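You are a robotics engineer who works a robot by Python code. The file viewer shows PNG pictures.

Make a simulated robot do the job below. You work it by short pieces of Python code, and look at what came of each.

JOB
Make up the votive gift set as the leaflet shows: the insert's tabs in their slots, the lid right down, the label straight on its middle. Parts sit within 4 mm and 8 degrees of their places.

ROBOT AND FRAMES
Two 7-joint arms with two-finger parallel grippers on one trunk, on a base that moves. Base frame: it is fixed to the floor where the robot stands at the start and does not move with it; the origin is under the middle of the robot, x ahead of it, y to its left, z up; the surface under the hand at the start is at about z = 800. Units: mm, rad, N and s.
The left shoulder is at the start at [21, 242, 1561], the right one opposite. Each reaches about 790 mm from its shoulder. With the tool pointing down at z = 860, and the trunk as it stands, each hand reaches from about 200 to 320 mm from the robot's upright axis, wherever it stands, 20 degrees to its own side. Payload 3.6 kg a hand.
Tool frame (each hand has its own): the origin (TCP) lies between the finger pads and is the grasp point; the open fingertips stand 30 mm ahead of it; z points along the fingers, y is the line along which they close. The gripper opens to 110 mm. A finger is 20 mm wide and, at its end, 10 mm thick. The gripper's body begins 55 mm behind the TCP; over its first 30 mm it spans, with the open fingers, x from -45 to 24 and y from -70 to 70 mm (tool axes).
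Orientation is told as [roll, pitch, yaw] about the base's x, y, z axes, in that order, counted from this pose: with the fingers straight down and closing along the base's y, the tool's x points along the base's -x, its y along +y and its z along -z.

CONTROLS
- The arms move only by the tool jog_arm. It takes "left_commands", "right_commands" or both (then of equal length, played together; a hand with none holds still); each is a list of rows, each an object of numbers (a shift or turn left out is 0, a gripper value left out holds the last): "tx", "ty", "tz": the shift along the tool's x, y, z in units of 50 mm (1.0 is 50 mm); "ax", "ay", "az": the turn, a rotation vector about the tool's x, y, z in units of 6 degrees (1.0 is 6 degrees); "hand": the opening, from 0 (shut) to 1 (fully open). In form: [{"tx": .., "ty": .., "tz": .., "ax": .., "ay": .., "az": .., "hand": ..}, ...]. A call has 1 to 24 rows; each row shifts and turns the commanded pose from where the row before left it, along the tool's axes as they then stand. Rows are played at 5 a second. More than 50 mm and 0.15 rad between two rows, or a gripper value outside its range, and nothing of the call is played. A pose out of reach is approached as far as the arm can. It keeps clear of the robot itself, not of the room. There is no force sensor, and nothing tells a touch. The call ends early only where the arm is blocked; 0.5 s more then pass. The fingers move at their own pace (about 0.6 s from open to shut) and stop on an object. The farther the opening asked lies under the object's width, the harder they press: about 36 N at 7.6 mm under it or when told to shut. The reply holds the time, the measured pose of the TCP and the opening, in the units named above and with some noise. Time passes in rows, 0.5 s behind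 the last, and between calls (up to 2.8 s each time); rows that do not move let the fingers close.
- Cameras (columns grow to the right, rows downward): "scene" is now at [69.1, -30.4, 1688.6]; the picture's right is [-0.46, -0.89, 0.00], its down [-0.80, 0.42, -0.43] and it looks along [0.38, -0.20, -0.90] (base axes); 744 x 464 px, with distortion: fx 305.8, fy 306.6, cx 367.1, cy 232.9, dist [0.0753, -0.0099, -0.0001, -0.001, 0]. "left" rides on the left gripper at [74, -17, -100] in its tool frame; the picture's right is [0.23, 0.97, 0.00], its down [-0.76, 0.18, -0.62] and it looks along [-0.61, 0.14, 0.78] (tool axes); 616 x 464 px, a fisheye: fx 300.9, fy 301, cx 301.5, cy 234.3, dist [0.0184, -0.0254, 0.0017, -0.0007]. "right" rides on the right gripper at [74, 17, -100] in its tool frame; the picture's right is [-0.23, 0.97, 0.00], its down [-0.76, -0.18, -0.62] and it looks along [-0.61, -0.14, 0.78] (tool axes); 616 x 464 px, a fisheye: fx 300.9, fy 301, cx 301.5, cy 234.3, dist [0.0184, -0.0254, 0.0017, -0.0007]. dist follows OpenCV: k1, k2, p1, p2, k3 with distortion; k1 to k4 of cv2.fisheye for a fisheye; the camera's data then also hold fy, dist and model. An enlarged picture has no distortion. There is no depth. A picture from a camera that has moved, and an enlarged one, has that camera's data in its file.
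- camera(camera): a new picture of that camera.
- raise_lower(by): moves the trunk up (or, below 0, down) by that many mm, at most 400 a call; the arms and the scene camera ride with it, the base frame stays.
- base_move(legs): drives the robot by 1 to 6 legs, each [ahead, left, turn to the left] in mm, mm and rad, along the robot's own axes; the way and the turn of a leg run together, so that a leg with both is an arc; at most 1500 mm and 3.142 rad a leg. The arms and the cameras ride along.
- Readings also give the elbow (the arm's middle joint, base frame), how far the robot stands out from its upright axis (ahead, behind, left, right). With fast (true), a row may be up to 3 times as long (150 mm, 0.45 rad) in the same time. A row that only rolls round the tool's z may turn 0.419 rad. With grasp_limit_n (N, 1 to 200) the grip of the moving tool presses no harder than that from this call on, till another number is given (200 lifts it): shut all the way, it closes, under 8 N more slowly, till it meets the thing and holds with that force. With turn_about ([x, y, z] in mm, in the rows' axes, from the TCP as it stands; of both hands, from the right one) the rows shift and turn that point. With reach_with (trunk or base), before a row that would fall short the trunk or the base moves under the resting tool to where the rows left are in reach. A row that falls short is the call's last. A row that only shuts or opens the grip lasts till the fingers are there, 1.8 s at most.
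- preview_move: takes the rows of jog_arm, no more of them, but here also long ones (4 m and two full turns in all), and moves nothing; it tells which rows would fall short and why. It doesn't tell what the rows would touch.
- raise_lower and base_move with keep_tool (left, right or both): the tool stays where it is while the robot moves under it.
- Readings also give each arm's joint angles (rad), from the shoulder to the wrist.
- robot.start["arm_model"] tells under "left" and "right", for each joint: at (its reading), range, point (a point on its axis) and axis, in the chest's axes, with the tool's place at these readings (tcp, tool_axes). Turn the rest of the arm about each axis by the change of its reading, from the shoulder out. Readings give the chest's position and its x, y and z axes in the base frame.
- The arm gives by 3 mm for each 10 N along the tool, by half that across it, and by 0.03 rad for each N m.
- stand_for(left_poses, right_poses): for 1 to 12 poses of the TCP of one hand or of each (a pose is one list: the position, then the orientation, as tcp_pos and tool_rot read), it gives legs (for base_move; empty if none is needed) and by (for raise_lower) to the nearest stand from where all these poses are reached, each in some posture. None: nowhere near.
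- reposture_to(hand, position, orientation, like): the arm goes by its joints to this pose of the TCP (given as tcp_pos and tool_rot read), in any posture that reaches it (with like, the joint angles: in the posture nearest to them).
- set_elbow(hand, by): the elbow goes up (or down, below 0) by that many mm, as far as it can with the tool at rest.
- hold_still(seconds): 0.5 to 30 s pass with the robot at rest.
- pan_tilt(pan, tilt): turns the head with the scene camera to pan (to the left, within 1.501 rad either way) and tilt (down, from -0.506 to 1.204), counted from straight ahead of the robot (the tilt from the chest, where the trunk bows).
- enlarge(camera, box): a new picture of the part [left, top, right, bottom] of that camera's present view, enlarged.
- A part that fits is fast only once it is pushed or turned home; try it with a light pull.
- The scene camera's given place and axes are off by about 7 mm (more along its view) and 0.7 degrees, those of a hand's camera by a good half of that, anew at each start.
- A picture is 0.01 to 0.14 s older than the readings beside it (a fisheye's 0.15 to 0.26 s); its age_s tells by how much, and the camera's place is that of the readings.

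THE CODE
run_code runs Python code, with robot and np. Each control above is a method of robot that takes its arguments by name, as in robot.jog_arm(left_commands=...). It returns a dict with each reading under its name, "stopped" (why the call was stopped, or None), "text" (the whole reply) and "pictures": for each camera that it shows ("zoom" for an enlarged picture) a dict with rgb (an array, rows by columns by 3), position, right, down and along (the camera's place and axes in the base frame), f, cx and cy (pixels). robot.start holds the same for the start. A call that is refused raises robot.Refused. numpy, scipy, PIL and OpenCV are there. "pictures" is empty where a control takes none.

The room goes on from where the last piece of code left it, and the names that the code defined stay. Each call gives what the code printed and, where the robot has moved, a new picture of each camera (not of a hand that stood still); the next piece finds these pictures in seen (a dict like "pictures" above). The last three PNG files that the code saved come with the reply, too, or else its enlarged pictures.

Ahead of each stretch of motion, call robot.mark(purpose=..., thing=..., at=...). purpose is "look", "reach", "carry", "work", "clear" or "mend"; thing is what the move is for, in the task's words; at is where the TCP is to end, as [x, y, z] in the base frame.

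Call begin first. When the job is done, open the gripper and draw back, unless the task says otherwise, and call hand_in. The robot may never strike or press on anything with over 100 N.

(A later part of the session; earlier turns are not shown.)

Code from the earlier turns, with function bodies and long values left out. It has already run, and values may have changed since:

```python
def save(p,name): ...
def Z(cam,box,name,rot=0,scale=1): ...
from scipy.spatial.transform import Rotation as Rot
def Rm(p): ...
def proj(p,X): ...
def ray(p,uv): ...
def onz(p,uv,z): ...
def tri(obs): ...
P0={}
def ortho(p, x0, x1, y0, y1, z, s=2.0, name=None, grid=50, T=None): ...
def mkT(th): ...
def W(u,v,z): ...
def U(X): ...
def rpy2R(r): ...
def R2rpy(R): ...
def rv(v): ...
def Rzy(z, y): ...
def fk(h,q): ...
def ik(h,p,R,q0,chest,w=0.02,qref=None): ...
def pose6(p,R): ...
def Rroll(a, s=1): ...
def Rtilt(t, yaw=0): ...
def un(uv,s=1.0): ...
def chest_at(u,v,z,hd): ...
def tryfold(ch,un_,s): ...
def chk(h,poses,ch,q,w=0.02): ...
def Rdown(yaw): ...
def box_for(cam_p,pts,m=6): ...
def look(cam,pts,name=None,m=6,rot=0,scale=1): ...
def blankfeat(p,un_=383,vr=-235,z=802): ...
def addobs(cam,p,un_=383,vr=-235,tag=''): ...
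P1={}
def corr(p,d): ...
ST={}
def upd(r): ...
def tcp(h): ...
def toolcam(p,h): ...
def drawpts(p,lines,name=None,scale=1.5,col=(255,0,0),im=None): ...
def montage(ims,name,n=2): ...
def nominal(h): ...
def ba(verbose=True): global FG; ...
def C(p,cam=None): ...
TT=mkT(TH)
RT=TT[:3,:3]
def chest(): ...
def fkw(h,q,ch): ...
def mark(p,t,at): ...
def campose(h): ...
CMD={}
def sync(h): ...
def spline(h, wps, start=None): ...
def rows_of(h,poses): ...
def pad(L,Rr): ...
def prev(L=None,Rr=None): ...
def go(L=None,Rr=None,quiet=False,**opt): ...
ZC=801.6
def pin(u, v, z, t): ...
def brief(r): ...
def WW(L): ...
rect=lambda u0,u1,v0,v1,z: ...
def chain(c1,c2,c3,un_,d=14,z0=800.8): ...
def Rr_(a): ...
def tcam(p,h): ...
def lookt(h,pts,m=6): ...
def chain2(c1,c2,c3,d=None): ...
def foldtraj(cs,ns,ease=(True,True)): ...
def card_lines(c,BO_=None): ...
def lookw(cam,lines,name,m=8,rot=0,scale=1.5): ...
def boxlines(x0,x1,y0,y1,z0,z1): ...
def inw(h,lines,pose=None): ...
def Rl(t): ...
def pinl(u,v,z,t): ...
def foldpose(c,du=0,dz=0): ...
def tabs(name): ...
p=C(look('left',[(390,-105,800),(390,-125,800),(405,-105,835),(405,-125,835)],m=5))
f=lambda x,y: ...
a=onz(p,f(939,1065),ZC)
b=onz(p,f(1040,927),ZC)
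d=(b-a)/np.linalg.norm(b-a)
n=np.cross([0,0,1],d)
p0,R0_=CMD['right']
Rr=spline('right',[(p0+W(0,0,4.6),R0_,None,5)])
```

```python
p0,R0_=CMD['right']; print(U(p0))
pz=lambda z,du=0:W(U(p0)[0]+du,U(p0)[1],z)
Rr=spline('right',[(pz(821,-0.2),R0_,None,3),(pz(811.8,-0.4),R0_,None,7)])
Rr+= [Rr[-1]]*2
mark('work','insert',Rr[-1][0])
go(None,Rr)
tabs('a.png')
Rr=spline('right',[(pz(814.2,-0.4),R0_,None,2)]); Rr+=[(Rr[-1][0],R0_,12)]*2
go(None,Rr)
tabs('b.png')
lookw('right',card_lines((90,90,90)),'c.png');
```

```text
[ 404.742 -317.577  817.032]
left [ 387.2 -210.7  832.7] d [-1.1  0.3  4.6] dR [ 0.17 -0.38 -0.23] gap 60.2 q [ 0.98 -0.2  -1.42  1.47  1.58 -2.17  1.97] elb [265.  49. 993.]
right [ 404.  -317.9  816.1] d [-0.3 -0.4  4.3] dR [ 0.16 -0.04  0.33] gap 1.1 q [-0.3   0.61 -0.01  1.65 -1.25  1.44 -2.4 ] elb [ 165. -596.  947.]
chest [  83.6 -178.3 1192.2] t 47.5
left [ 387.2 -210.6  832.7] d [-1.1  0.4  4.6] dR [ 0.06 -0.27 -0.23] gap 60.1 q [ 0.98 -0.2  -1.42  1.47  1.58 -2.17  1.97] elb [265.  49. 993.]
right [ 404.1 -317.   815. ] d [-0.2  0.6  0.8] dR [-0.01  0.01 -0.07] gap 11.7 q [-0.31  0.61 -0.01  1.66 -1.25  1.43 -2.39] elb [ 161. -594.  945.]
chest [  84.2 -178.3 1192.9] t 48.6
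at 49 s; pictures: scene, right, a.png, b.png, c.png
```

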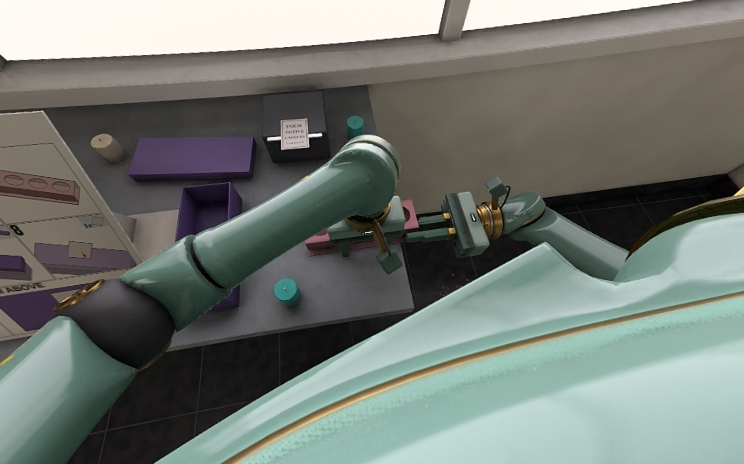

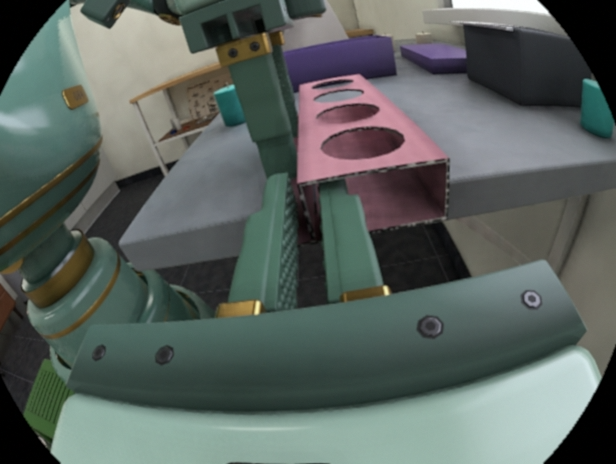

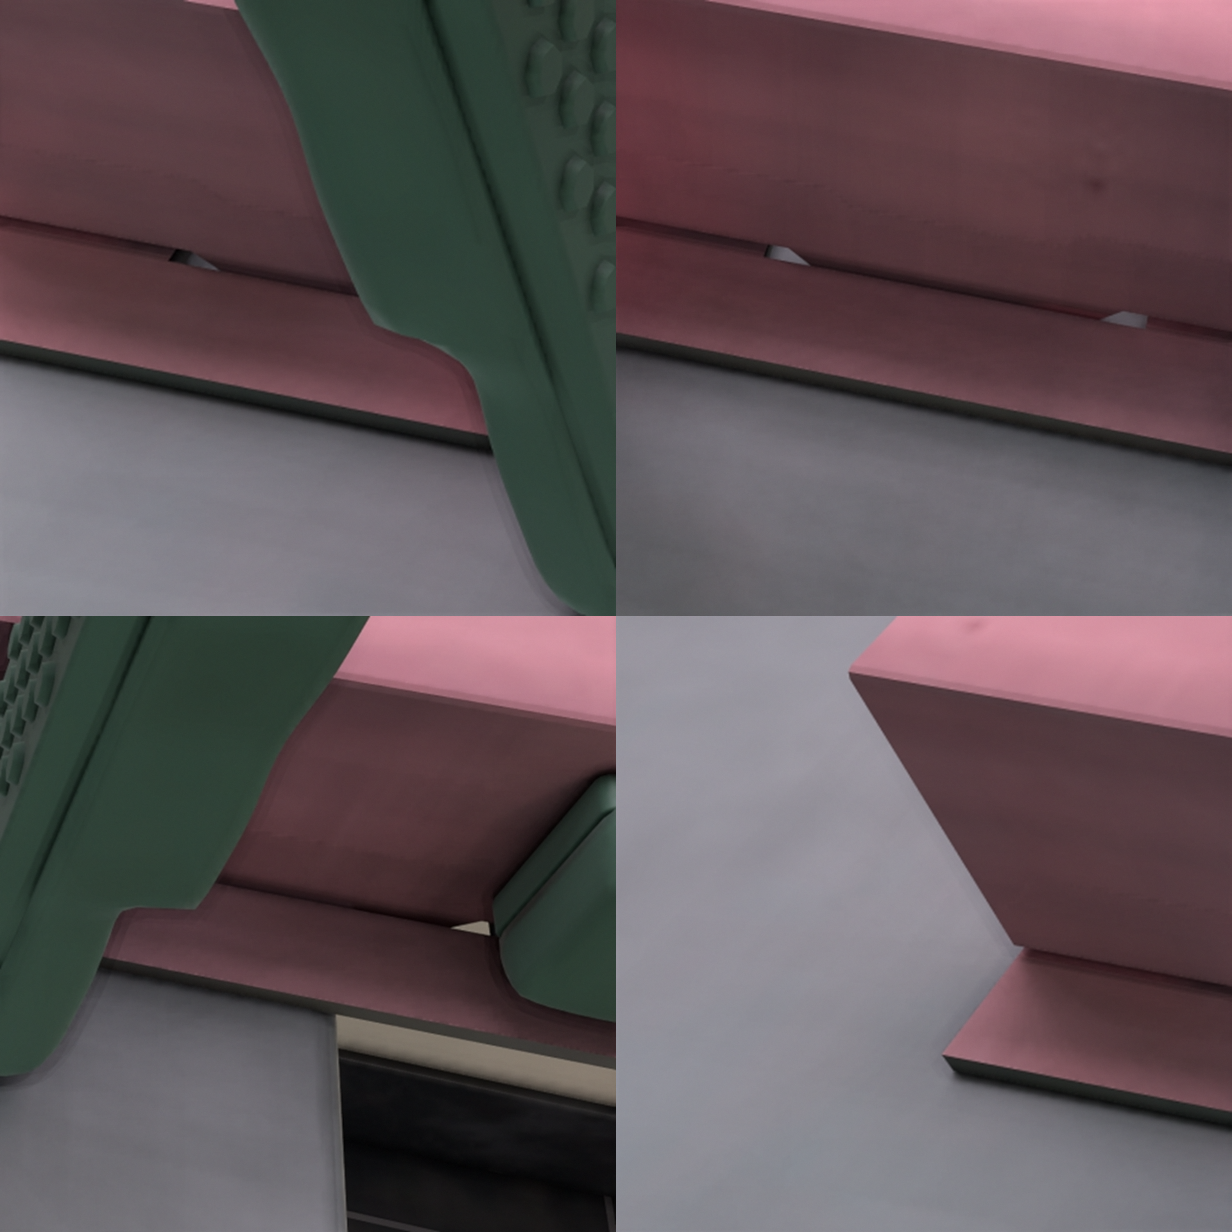

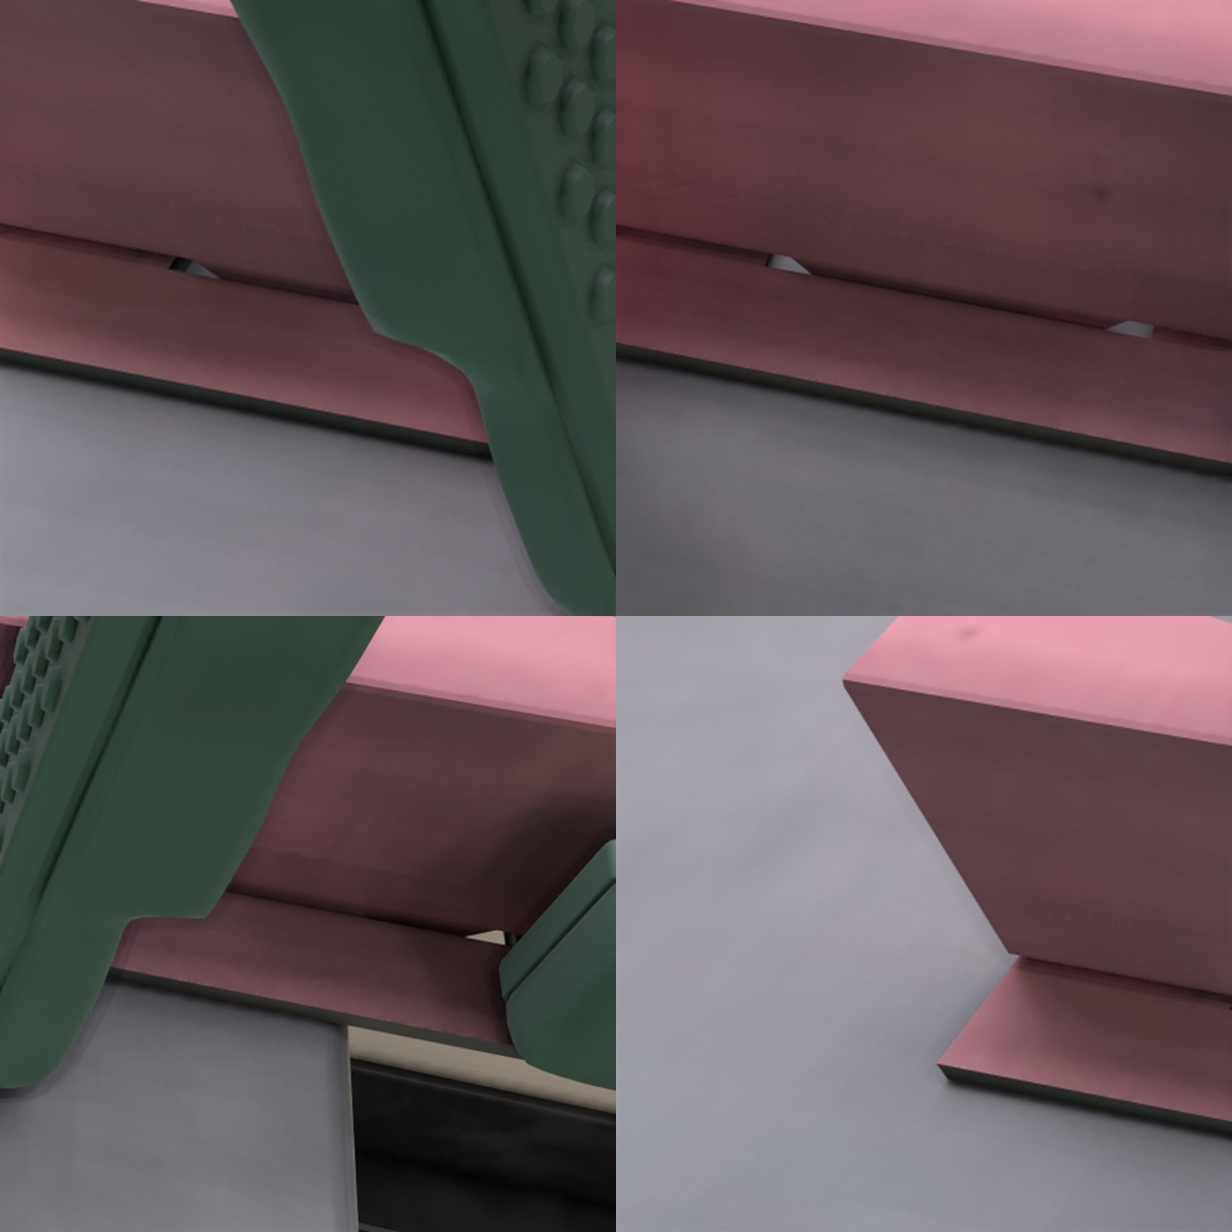

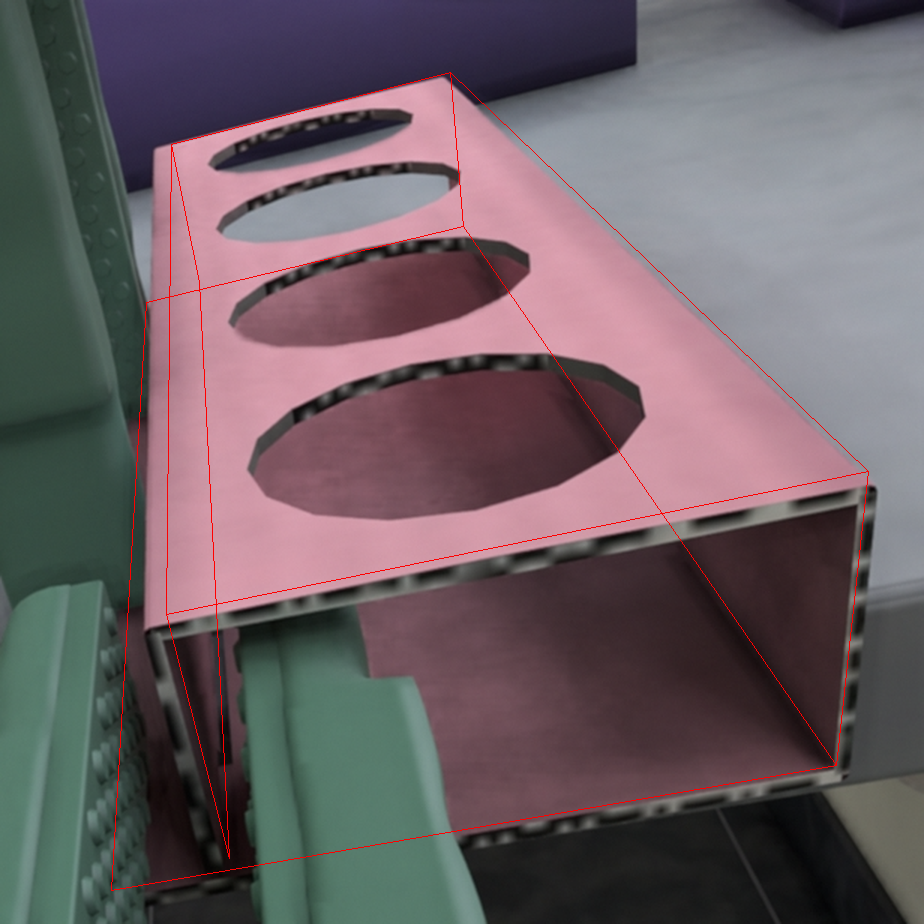

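```python
pl=C(P1['lall'],'left'); 
def un(uv,s=1.0): return (615-uv[0]/s,615-uv[1]/s)
pr=C(P0['r3'],'right'); pq=C(P0['l3'],'left'); ps=C(P0['s3'],'scene'); pr1=C(P1['rall'],'right')
for n,o in (('nl',[(pl,un((147,677),1.5)),(pr,un((251,431),1.4)),(pq,un((447,480))),(ps,(224,436))]),
            ('nr',[(pl,un((297,813),1.5)),(pr,un((359,447),1.4)),(pq,un((541,555))),(ps,(314,423))]),
            ('fl',[(pl,un((475,297),1.5)),(pr,un((451,158),1.4)),(pq,un((549,270))),(ps,(206,228)),(pr1,un((289,433),1.2))]),
            ('fr',[(pl,un((606,375),1.5)),(ps,(288,220)),(pr1,un((431,447),1.2))]),
            ('leaf top',[(pr,un((68,36),1.4)),(pq,un((570,170)))]),
            ('leaf bot',[(pl,un((170,646),1.5)),(pq,un((437,455)))]),
            ('lid nl',[(pl,un((402,168),1.5)),(pr1,un((290,342),1.2))]),
            ('lid nr',[(pl,un((683,358),1.5)),(pr1,un((586,404),1.2)),(ps,(305,193))]),
            ('lid fl',[(pl,un((495,91),1.5)),(pr1,un((425,239),1.2))]),
            ('lid fr',[(pl,un((767,254),1.5)),(ps,(303,122))]),
            ('creamB wick',[(pl,un((415,57),1.5)),(pr1,un((302,230),1.2))]),
            ):
    X,e=tri(o); print(n,U(X).round(1),e.round(1))
print(U(onz(pr1,un((106,307),1.2),848)))
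# trunk model from the readings so far: drop -> (forward shift, bow)
TR=np.array([[1561,0,0.0022],[1361.7,13.1,0.0363],[1332,18.5,0.0494],[1193,49.8,0.1416]])
def chest_m(u,v,z,hd):
    fx=np.interp(-z,-TR[:,0],TR[:,1]); b=np.interp(-z,-TR[:,0],TR[:,2]); Rh=RT@rv([0,0,np.radians(hd)])
    return W(u,v,z)+Rh@[fx,0,0],Rh@rv([0,b,0])
ST0=(36.5,-194.5,19.55)
for z0 in (1192,1265,1330,1400):
    ch=chest_m(ST0[0],ST0[1],z0,ST0[2]); print(z0)
    chk('left',[('ins',W(430,-209,847),Rdown(0)),('up',W(430,-209,920),Rdown(0)),('mid',W(425,-80,920),Rdown(45)),('box',W(416,46,920),Rdown(90)),('box',W(416,46,850),Rdown(90))],ch,np.array(ST['left_joint angles']))
```

```text
nl [316.8  87.  853.8] [0.7 1.  1.4 1.2]
nr [317.7   7.2 853.6] [1.1 1.3 0.7 1.1]
fl [524.7  87.4 855.5] [1.  0.8 2.3 2.3 0.2]
fr [525.3   7.9 854.8] [0.6 1.1 0.8]
leaf top [ 477.8  106.4 1063.2] [0.1 0.1]
leaf bot [326.3 101.1 828.6] [0.6 0.6]
lid nl [590.3 201.4 822.9] [0.3 0.3]
lid nr [571.4 -12.3 821.8] [0.4 0.5 0.5]
lid fl [678.1 194.7 822.8] [0. 0.]
lid fr [658.6 -20.  821.5] [0.6 0.6]
creamB wick [660.  245.5 843.2] [1. 1.]
[587.887 290.881 848.   ]
1192
ins        [ 1.04 -0.25 -1.35  1.31  1.58 -2.15  1.83] err 0.0 0.000 elbow [ 277.   36. 1011.] wrist [ 430. -209. 1037.]
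up         [ 1.23 -0.25 -1.35  1.41  1.86 -2.27  2.02] err 0.0 0.000 elbow [ 305.   47. 1058.] wrist [ 430. -209. 1110.]
mid        [ 1.31  0.15 -1.39  1.73  1.95 -2.16  2.7 ] err 0.0 0.000 elbow [ 288.  172. 1073.] wrist [ 425.  -80. 1110.]
box        [ 1.93  0.43 -2.09  1.87  2.   -1.3   2.97] err 0.0 0.000 elbow [ 260.  254. 1238.] wrist [ 416.   46. 1110.]
box        [ 1.77  0.39 -2.13  1.78  1.83 -1.21  2.96] err 0.0 0.000 elbow [ 270.  246. 1190.] wrist [ 416.   46. 1040.]
1265
ins        [ 0.94 -0.28 -1.43  1.06  1.38 -1.83  1.56] err 0.0 0.000 elbow [ 253.   17. 1074.] wrist [ 430. -209. 1037.]
up         [ 1.07 -0.25 -1.41  1.25  1.61 -2.04  1.76] err 0.0 0.000 elbow [ 274.   35. 1102.] wrist [ 430. -209. 1110.]
mid        [ 1.11  0.13 -1.39  1.57  1.69 -2.03  2.49] err 0.0 0.000 elbow [ 254.  153. 1102.] wrist [ 425.  -80. 1110.]
box        [ 1.47  0.46 -1.82  1.71  1.79 -1.51  2.97] err 0.0 0.000 elbow [ 236.  254. 1201.] wrist [ 416.   46. 1110.]
box        [ 1.33  0.41 -1.84  1.56  1.64 -1.39  2.88] err 0.0 0.000 elbow [ 235.  238. 1159.] wrist [ 416.   46. 1040.]
1330
ins        [ 0.89 -0.37 -1.57  0.73  1.32 -1.48  1.29] err 1.0 0.017 elbow [ 235.  -16. 1142.] wrist [ 427. -206. 1037.]
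up         [ 1.01 -0.29 -1.54  1.02  1.49 -1.74  1.53] err 0.0 0.000 elbow [ 256.   16. 1163.] wrist [ 430. -209. 1110.]
mid        [ 1.02  0.1  -1.49  1.37  1.53 -1.77  2.27] err 0.0 0.000 elbow [ 237.  135. 1155.] wrist [ 425.  -80. 1110.]
box        [ 1.02  0.41 -1.42  1.51  1.55 -1.73  2.85] err 0.0 0.000 elbow [ 192.  221. 1163.] wrist [ 416.   46. 1110.]
box        [ 0.92  0.34 -1.44  1.3   1.4  -1.54  2.69] err 0.0 0.000 elbow [ 187.  196. 1135.] wrist [ 416.   46. 1040.]
1400
ins        [ 0.75 -0.37 -1.57  0.55  1.11 -1.09  1.07] err 11.4 0.165 elbow [ 205.  -27. 1189.] wrist [ 398. -183. 1040.]
up         [ 0.88 -0.37 -1.57  0.71  1.33 -1.46  1.27] err 1.6 0.028 elbow [ 230.  -18. 1216.] wrist [ 425. -204. 1111.]
mid        [ 0.89  0.02 -1.49  1.1   1.36 -1.58  2.05] err 0.0 0.000 elbow [ 217.  101. 1199.] wrist [ 425.  -80. 1110.]
box        [ 0.87  0.31 -1.38  1.25  1.38 -1.57  2.65] err 0.0 0.000 elbow [ 179.  186. 1200.] wrist [ 416.   46. 1110.]
box        [ 0.8   0.19 -1.4   0.93  1.28 -1.33  2.44] err 0.0 0.000 elbow [ 183.  145. 1180.] wrist [ 416.   46. 1040.]
at 49 s; pictures: none, as the robot has not moved
```

```python
p0,R0_=CMD['right']
Rr=spline('right',[(p0+R0_[:,2]*-32+[0,0,0.5],R0_,12,5),(p0+R0_[:,2]*-75+[0,0,3],R0_,40,4)])
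mark('clear','insert',Rr[-1][0])
go(None,Rr)
CMD['left']=(CMD['left'][0]+W(-0.3,0.3,0.9),CMD['left'][1])
L=spline('left',[(W(386.5,-210.5,850),Rl(0),60,3),(W(398,-210,872),Rl(0),36,3),(W(430.5,-209.5,869),Rl(0),36,4)])
prev(L)
mark('reach','insert',L[-1][0])
go(L)
pl=look('left',[(385,-100,800),(385,-320,800),(465,-100,832),(465,-320,832)],'a.png',rot=180,scale=1.6)
ortho(C(pl),385,475,-325,-95,831,5,'b.png',grid=10,T=TT); print(U(campose('left')[0]))
```

```text
left [ 387.2 -210.7  832.7] d [-1.1  0.3  4.6] dR [ 0.06 -0.27 -0.29] gap 60.1 q [ 0.98 -0.2  -1.42  1.47  1.58 -2.17  1.96] elb [265.  49. 993.]
right [ 403.9 -393.4  818.9] d [-1.2 -0.8  1.7] dR [-0.08 -0.06 -0.07] gap 39.5 q [-0.39  0.7   0.1   1.55 -1.2   1.63 -2.55] elb [ 164. -624.  966.]
chest [  84.1 -178.4 1193. ] t 50.8
preview: every row is in reach
left [ 429.5 -209.2  868.5] d [-1.   0.3 -0.5] dR [ 0.17  0.12 -0.29] gap 36.5 q [ 1.09 -0.25 -1.35  1.35  1.66 -2.2   1.91] elb [ 288.   39. 1021.]
right [ 404.3 -393.1  818.9] d [-0.7 -0.5  1.7] dR [ 0.01  0.   -0.13] gap 39.5 q [-0.39  0.7   0.1   1.55 -1.2   1.63 -2.55] elb [ 164. -624.  966.]
chest [  84.6 -178.4 1192.9] t 53.2
[ 429.812 -207.979  867.393]
at 53 s; pictures: scene, right, left, a.png, b.png
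```

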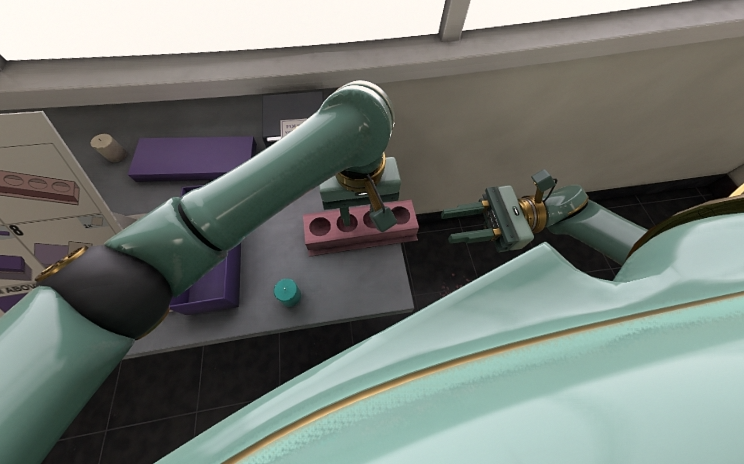

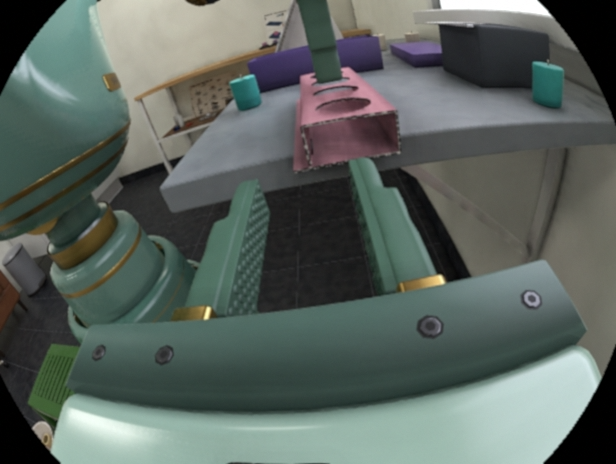

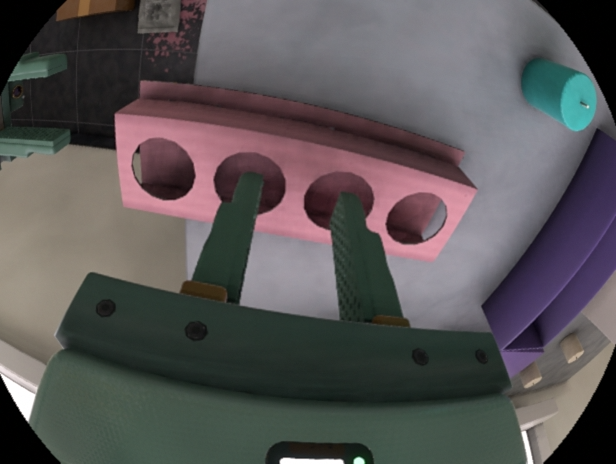

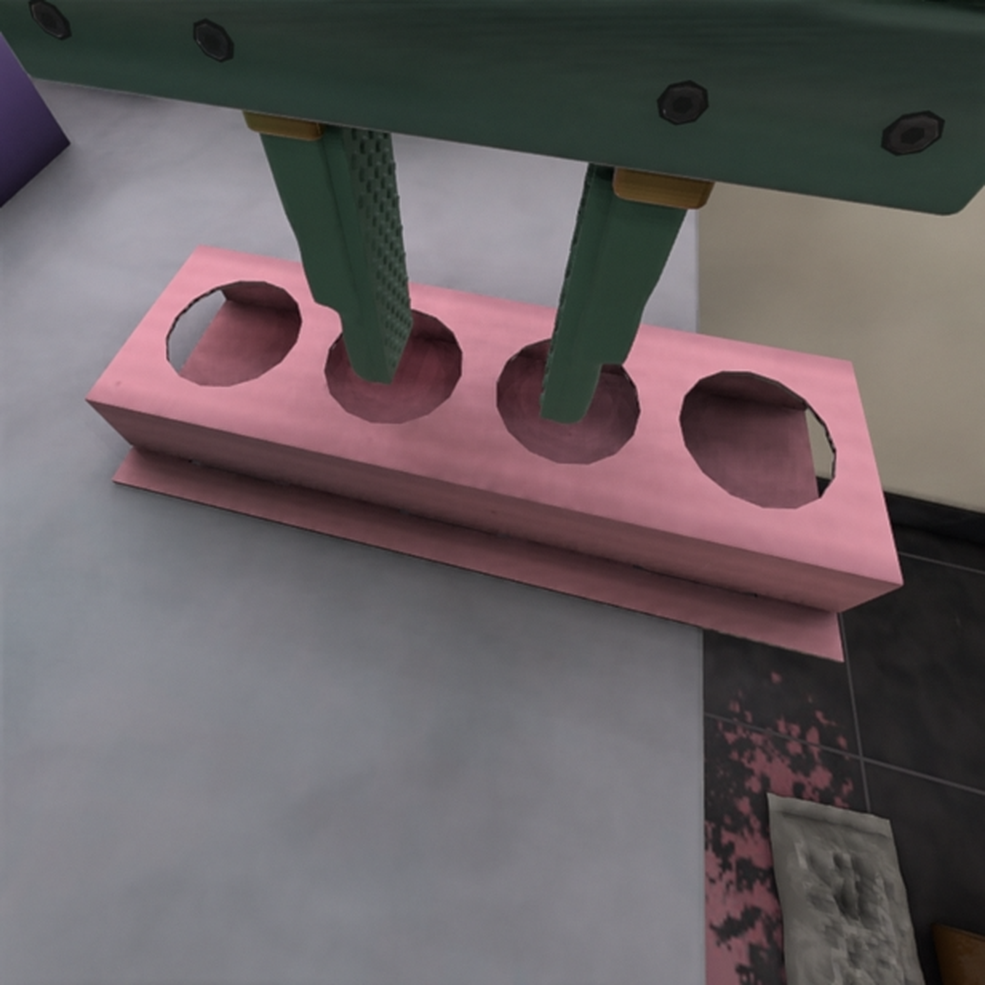

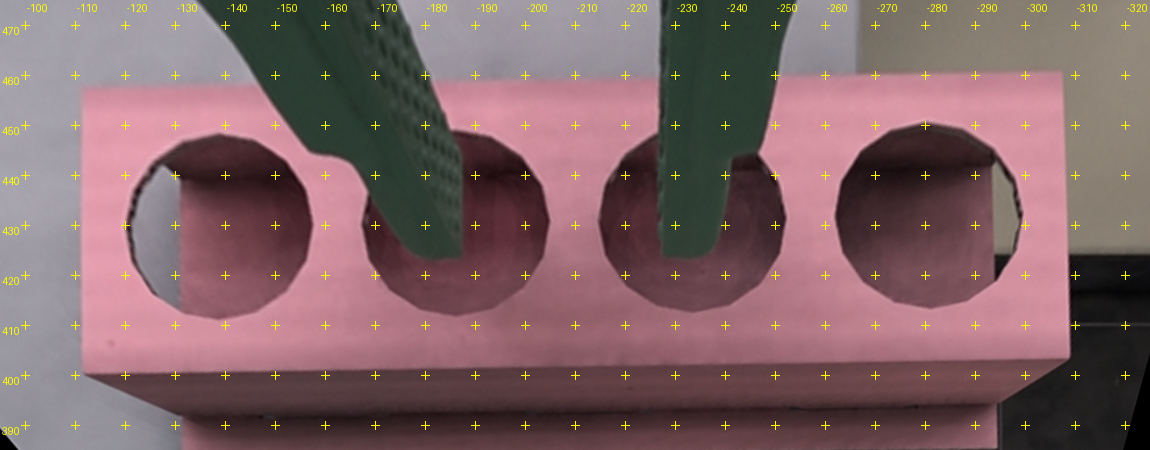

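```python
Rg=rv([0,0,np.radians(0.55)])@Rl(0)
pg=W(432.0,-210.8,846.8)
L=spline('left',[(pg,Rg,36,5)])
mark('reach','insert',pg)
go(L,quiet=True)
go([(pg,Rg,0)],grasp_limit_n=18)
L=spline('left',[(pg+[0,0,10],Rg,None,4)])
mark('work','insert',L[-1][0])
go(L)
pr=look('right',[(385,-312,795),(470,-312,795),(385,-312,850),(470,-312,850),(430,-100,860)],'a.png',scale=1.6)
pl=look('left',[(385,-100,810),(385,-320,810),(465,-100,842),(465,-320,842)],'b.png',rot=180,scale=1.6)
```

```text
left [ 430.6 -211.2  845.4] d [-1.4 -0.4 -1.4] dR [ 0.   -0.11 -0.38] gap 15.1 q [ 1.05 -0.26 -1.36  1.31  1.58 -2.13  1.84] elb [ 279.   35. 1013.]
right [ 404.2 -393.1  818.9] d [-0.8 -0.6  1.7] dR [ 0.01  0.01 -0.01] gap 39.5 q [-0.39  0.7   0.1   1.55 -1.2   1.63 -2.55] elb [ 164. -624.  966.]
chest [  84.4 -178.4 1192.9] t 56.0
left [ 431.3 -210.1  856.6] d [-0.7  0.7 -0.2] dR [ 0.06 -0.11 -0.38] gap 14.8 q [ 1.07 -0.26 -1.36  1.32  1.61 -2.16  1.87] elb [ 283.   39. 1017.]
right [ 404.4 -393.2  818.9] d [-0.7 -0.6  1.7] dR [-0.09 -0.05 -0.07] gap 39.5 q [-0.39  0.7   0.1   1.55 -1.2   1.63 -2.55] elb [ 164. -624.  966.]
chest [  84.6 -178.4 1192.9] t 57.2
at 57 s; pictures: scene, right, left, a.png, b.png
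```

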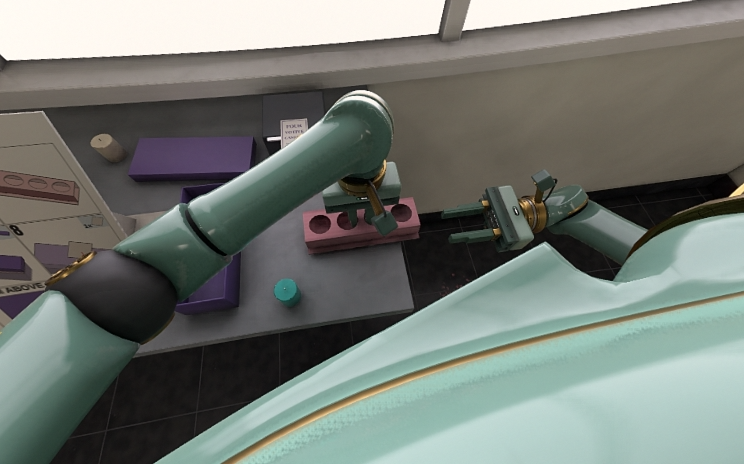

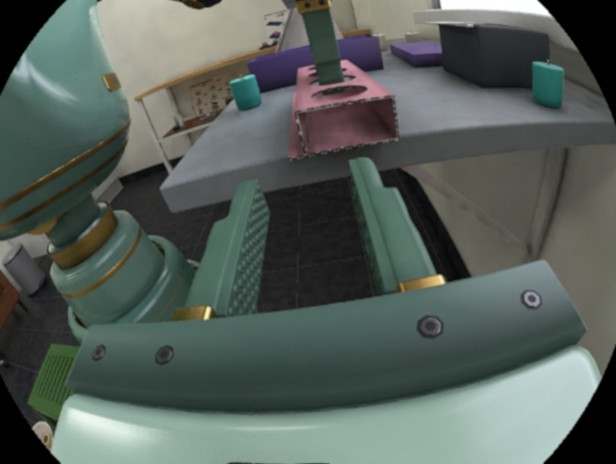

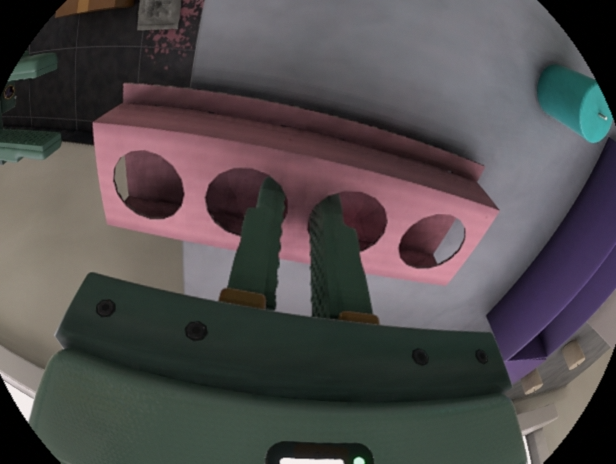

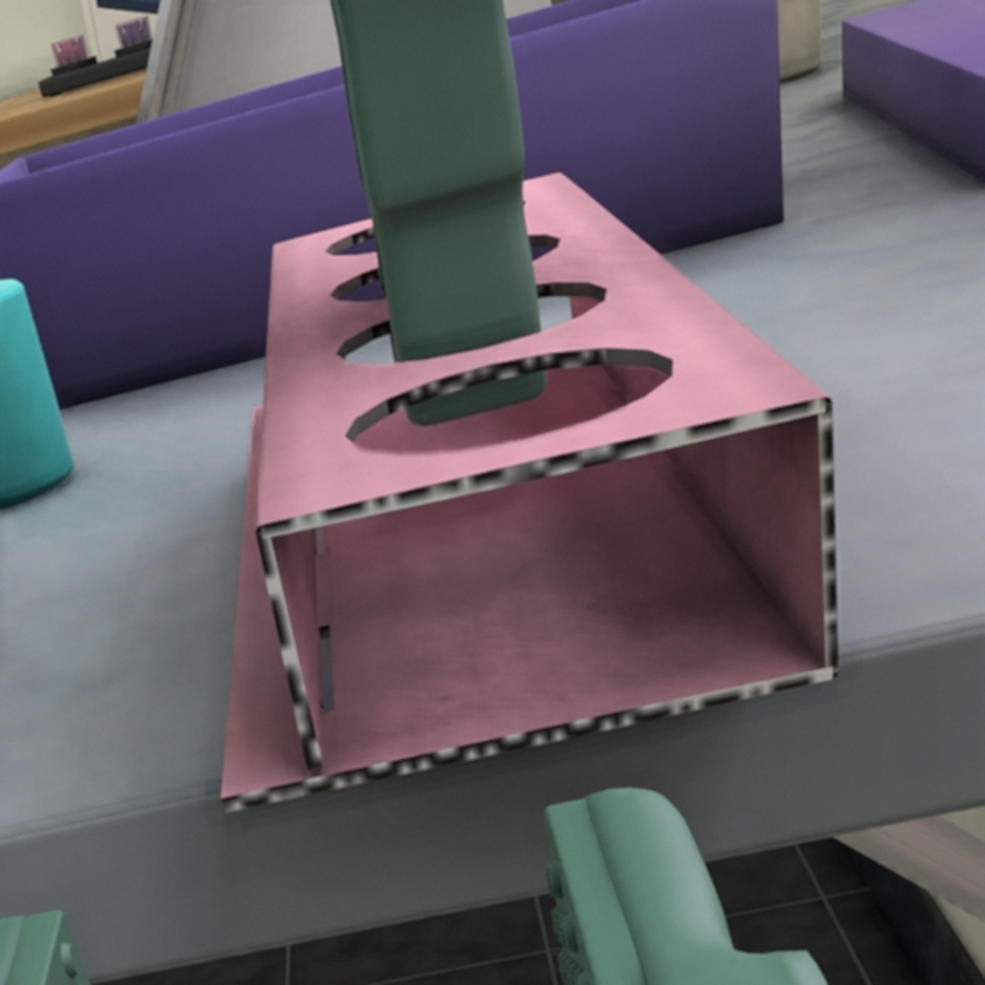

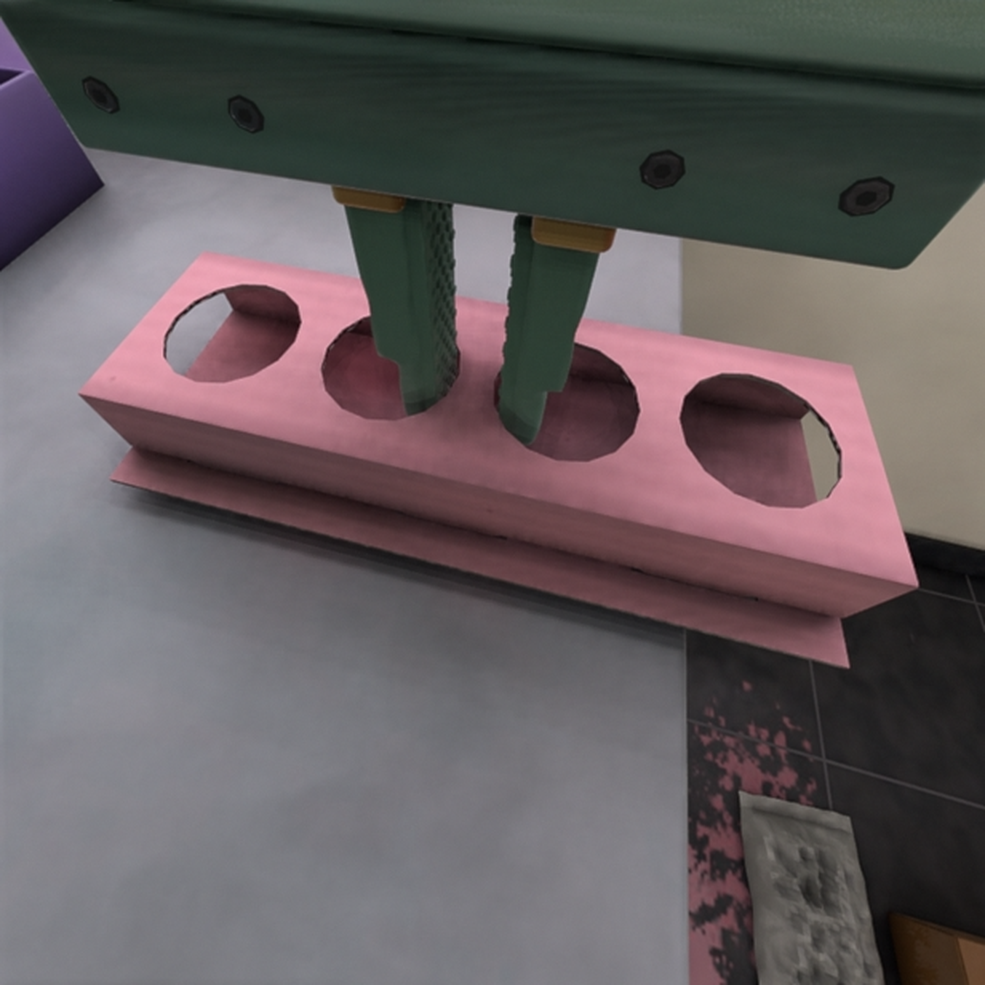

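```python
q=C(pr)
def onv(p,uv,v):
    o=np.array(p['position']); d=ray(p,uv); n=RT[:,1]; return U(o+d*(v-o@n)/(d@n))
for n,uv in (('lip end',(224,798)),('tab corner in',(322,768)),('c3 in',(275,537)),('c2 in',(818,414)),('c1 in',(826,668)),('c2 out',(832,398)),('c3 out',(257,526))):
    print(n,onv(q,(uv[0]/1.6,uv[1]/1.6),-311).round(1))
t=tcam(pl,'left')
def tplane(t,uv,z): o=t['position']; d=ray(t,uv); return o+d*(z-o[2])/d[2]
for z in (14,15,16):
    P=[tplane(t,un(uv,1.6),z) for uv in((80,394),(919,586),(854,365),(203,253))]; print(z,np.round(P,1).tolist(),np.linalg.norm(P[0]-P[1]),np.linalg.norm(P[2]-P[3]))
P=[tplane(t,un(uv,1.6),44) for uv in((109,479),(849,668))]; print(np.round(P,1),np.linalg.norm(P[0]-P[1]))
```

```text
lip end [ 391.1 -311.   810.8]
tab corner in [ 403.  -311.   811.8]
c3 in [ 403.7 -311.   837.8]
c2 in [ 459.3 -311.   837.1]
c1 in [ 459.6 -311.   810.9]
c2 out [ 460.7 -311.   838.3]
c3 out [ 402.1 -311.   839.3]
14 [[30.4, 97.2, 14.0], [30.4, -99.0, 14.0], [-26.3, -98.6, 14.0], [-25.5, 96.2, 14.0]] 196.20909144509778 194.8426504486792
15 [[29.9, 98.2, 15.0], [30.0, -99.7, 15.0], [-27.3, -99.4, 15.0], [-26.4, 97.2, 15.0]] 197.9868176550282 196.60799620286335
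16 [[29.5, 99.3, 16.0], [29.6, -100.5, 16.0], [-28.2, -100.1, 16.0], [-27.4, 98.2, 16.0]] 199.7645438649586 198.37334195704747
[[  41.1   99.5   44. ]
 [  41.3 -100.    44. ]] 199.5470825490698
at 57 s; pictures: none, as the robot has not moved
```

```python
mark('carry','insert',CMD['left'][0]+[0,0,135])
r=upd(robot.raise_lower(by=135))
for h in('left','right'): CMD[h]=(CMD[h][0]+[0,0,135],CMD[h][1])
brief(r)
CMD['left']=(CMD['left'][0]+W(-0.8,0.2,-0.4),rv(W(*np.radians([0.05,-0.05,-0.35])))@CMD['left'][1])
IB=np.array([6.2,-0.5,45.7])
def inspose(u,v,z,yaw,lean):
    R=rv(W(np.radians(lean),0,0))@Rdown(yaw); return W(u,v,z)-R@IB,R
L=spline('left',[(*inspose(424,-70,925,62,4),None,9),(*inspose(421,47.4,870,90.15,8),None,10)])
prev(L)
ch=chest(); q=chk('left',[(str(i),L[i][0],L[i][1]) for i in range(0,len(L),3)],ch,np.array(ST['left_joint angles']))
prev([L[8],L[-1],(*inspose(421,47.4,812,90.15,8),None),(*inspose(421,8,802,90.15,0),None)])
```

```text
left [ 432.7 -210.5  990.3] d [ 0.7  0.3 -1.5] dR [ 0.   -0.11 -0.38] gap 14.8 q [ 1.15 -0.26 -1.5   1.19  1.69 -1.92  1.72] elb [ 276.   33. 1193.]
right [ 405.3 -391.4  952.4] d [0.3 1.2 0.2] dR [ 0.   -0.01 -0.02] gap 39.5 q [-0.35  0.78 -0.04  1.48 -1.09  1.56 -2.55] elb [ 170. -637. 1110.]
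chest [  53.9 -187.3 1326.2] t 59.4
preview: every row is in reach
0          [ 1.15 -0.25 -1.5   1.2   1.7  -1.92  1.75] err 0.0 0.000 elbow [ 275.   36. 1194.] wrist [ 431. -208. 1181.]
3          [ 1.17 -0.13 -1.52  1.32  1.71 -1.92  2.11] err 0.0 0.000 elbow [ 274.   76. 1193.] wrist [ 428. -169. 1176.]
6          [ 1.19  0.04 -1.55  1.44  1.72 -1.9   2.54] err 0.0 0.000 elbow [ 265.  126. 1195.] wrist [ 427. -112. 1167.]
9          [ 1.19  0.15 -1.56  1.49  1.7  -1.88  2.77] err 0.0 0.000 elbow [ 252.  160. 1194.] wrist [ 425.  -69. 1156.]
12         [ 1.16  0.25 -1.57  1.51  1.64 -1.84  2.89] err 0.0 0.000 elbow [ 236.  186. 1188.] wrist [ 423.  -29. 1136.]
15         [ 1.13  0.32 -1.57  1.49  1.58 -1.79  2.95] err 0.0 0.000 elbow [ 221.  204. 1181.] wrist [ 421.    6. 1114.]
18         [ 1.11  0.35 -1.57  1.47  1.56 -1.76  2.97] err 0.0 0.000 elbow [ 214.  210. 1178.] wrist [ 420.   21. 1104.]
preview: every row is in reach
at 59 s; pictures: scene, right, left
```

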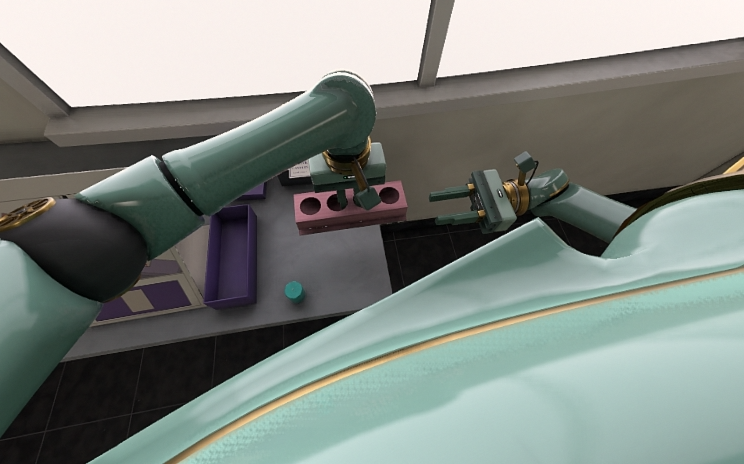

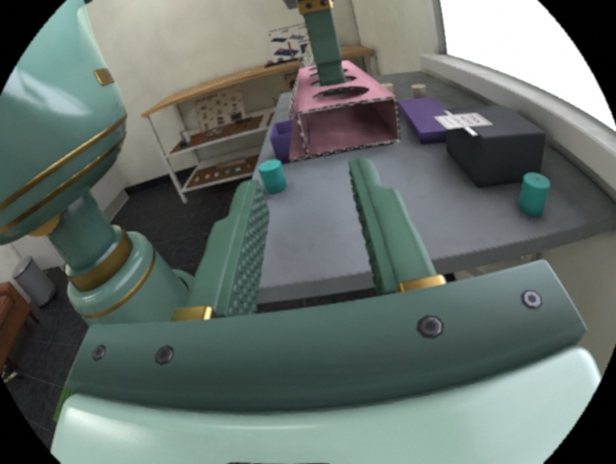

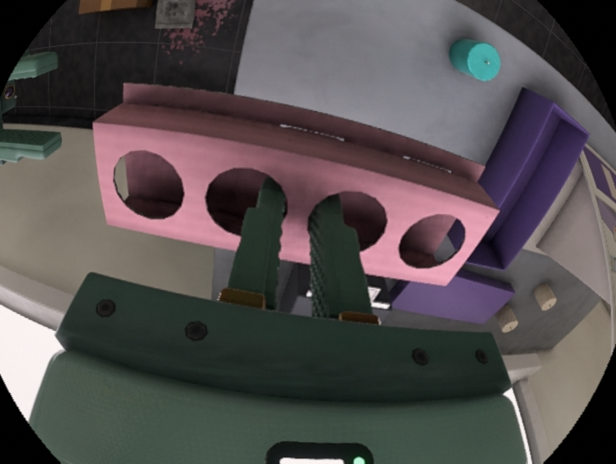

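```python
pr=look('right',[(385,-312,935),(470,-312,935),(385,-312,985),(470,-312,985)],'a.png',scale=1.6)
Z('left',[265,100,365,160],'b.png',180,1.5)
Z('scene',[285,200,415,245],'c.png',0,1.5);
```

```text
at 59 s; pictures: a.png, b.png, c.png
```

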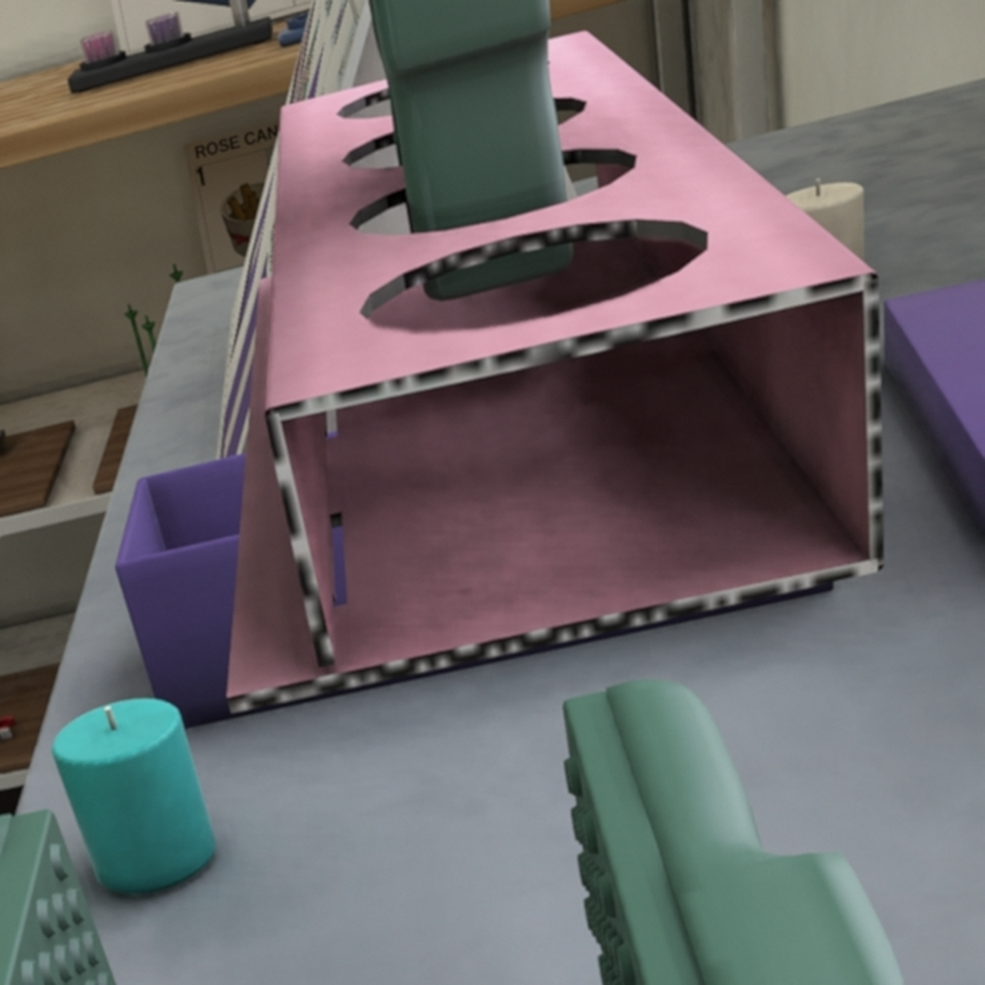

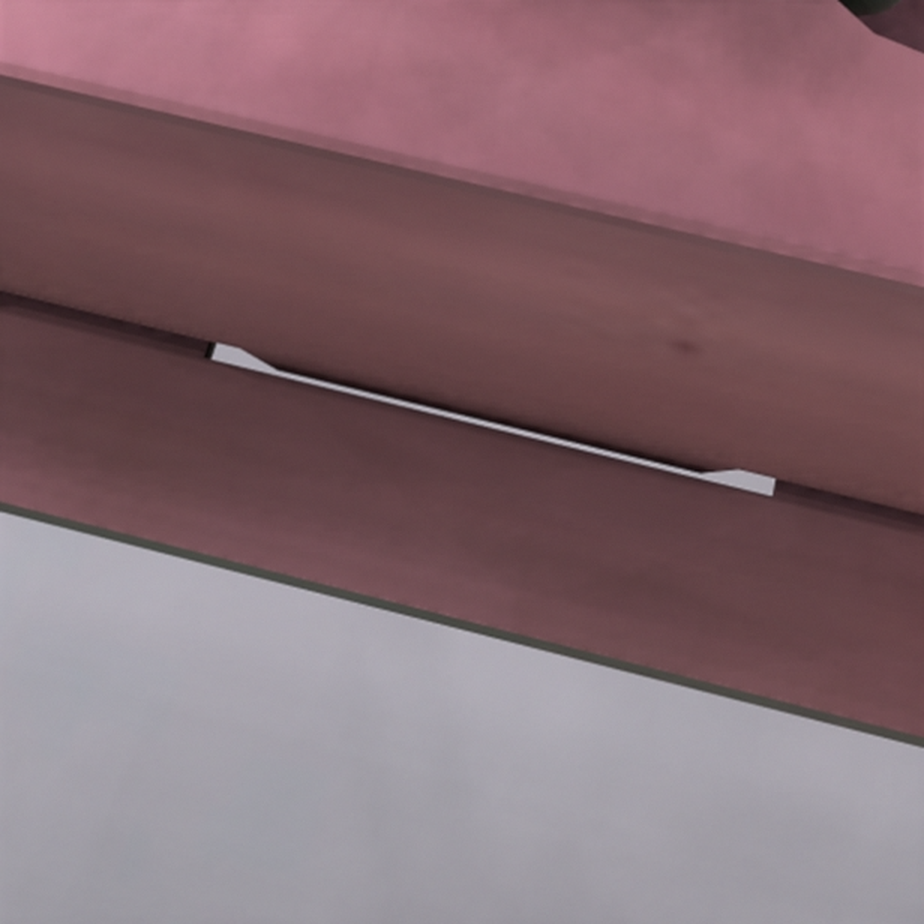

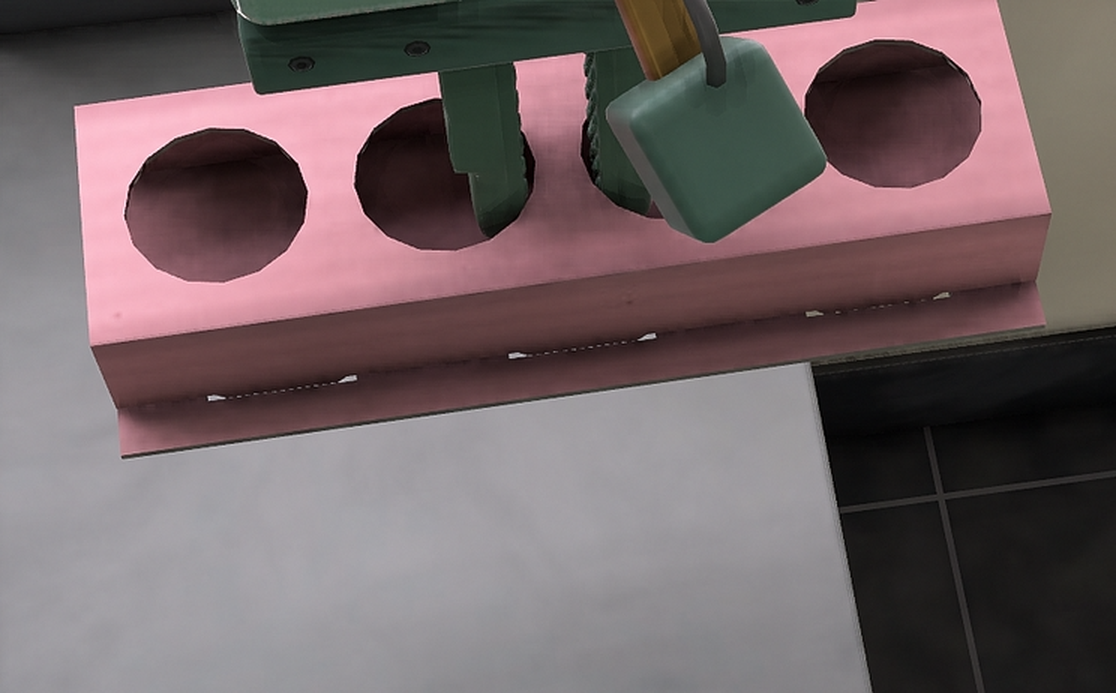

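```python
mark('carry','insert',L[-1][0])
go(L)
BX=np.array([421.1,47.4])
def boxrim(c,yaw=0.15,z=854.5,L=104,Wd=40):
    Rz=rv([0,0,np.radians(yaw)]); return [W(c[0],c[1],z)+RT@Rz@np.array([a*L,b*Wd,0]) for a,b in((-1,-1),(1,-1),(1,1),(-1,1),(-1,-1))]
insL=[[(41.2,-100.3,44.3),(41.2,99.5,44.3),(-28.7,99.5,44.3),(-28.7,-100.3,44.3),(41.2,-100.3,44.3)]]
ln=[boxrim(BX)]+inw('left',insL,campose('left'))
pl=lookw('left',ln,'a.png',rot=180,scale=2)
ps=lookw('scene',ln,'b.png',m=15)
pr=look('right',[(320,50,800),(530,50,800),(320,50,1130),(530,50,1130)],'c.png',scale=1.5)
```

```text
Traceback (most recent call last):
  File "code46", line 3, in <module>
    go(L)
    ~~^^^
  File "code20", line 56, in go
    r=upd(robot.jog_arm(**kw))
          ~~~~~~~~~~~~~^^^^^^
Refused: row 5 steps farther than a row can; nothing moved
at 59 s; pictures: scene
```

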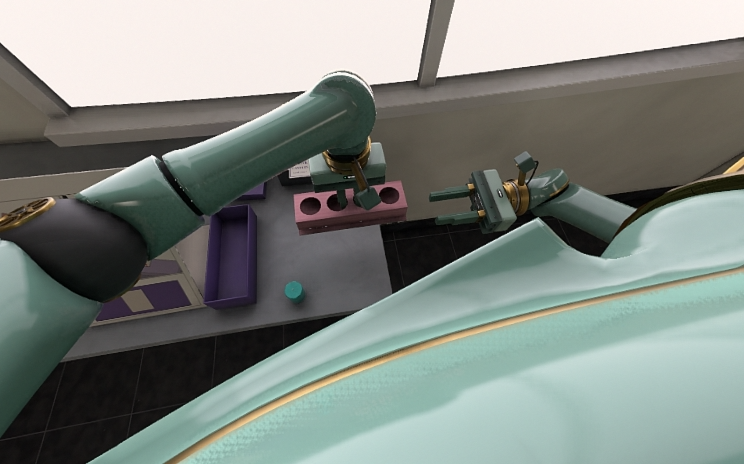

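```python
_spl=spline
def maxstep(h,T,start=None):
    p,R=start or CMD[h]; m=0
    for q,Q,_ in T:
        m=max(m,np.linalg.norm(q-p)/45,np.linalg.norm(Rot.from_matrix(R.T@Q).as_rotvec())/0.146); p,R=q,Q
    return m
def spline(h,wps,start=None):
    k=1.0
    while True:
        T=_spl(h,[(a,b,c,max(1,int(round(n*k)))) for a,b,c,n in wps],start)
        if maxstep(h,T,start)<=1: return T
        k*=1.05
L=spline('left',[(*inspose(424,-70,925,62,4),None,11),(*inspose(421,47.4,872,90.15,8),None,10)]); print(len(L))
mark('carry','insert',L[-1][0])
go(L)
BX=np.array([421.1,47.4])
def boxrim(c,yaw=0.15,z=854.5,L=104,Wd=40):
    Rz=rv([0,0,np.radians(yaw)]); return [W(c[0],c[1],z)+RT@Rz@np.array([a*L,b*Wd,0]) for a,b in((-1,-1),(1,-1),(1,1),(-1,1),(-1,-1))]
insL=[[(41.2,-100.3,44.3),(41.2,99.5,44.3),(-28.7,99.5,44.3),(-28.7,-100.3,44.3),(41.2,-100.3,44.3)]]
ln=[boxrim(BX)]+inw('left',insL,campose('left'))
pl=lookw('left',ln,'a.png',rot=180,scale=2)
ps=lookw('scene',ln,'b.png',m=15)
pr=look('right',[(320,50,800),(530,50,800),(320,50,1130),(530,50,1130)],'c.png',scale=1.5)
```

```text
21
left [418.7  47.2 917.5] d [-1.8 -0.  -0.6] dR [-0.09  0.25  0.39] gap 14.7 q [ 1.13  0.35 -1.59  1.48  1.57 -1.75  2.98] elb [ 217.  209. 1184.]
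right [ 405.1 -392.2  953.6] d [0.  0.4 1.4] dR [-0.04 -0.02 -0.18] gap 39.5 q [-0.35  0.78 -0.04  1.48 -1.09  1.56 -2.55] elb [ 170. -634. 1109.]
chest [  53.3 -187.1 1326.3] t 64.3
at 64 s; pictures: scene, right, left, a.png, b.png, c.png
```

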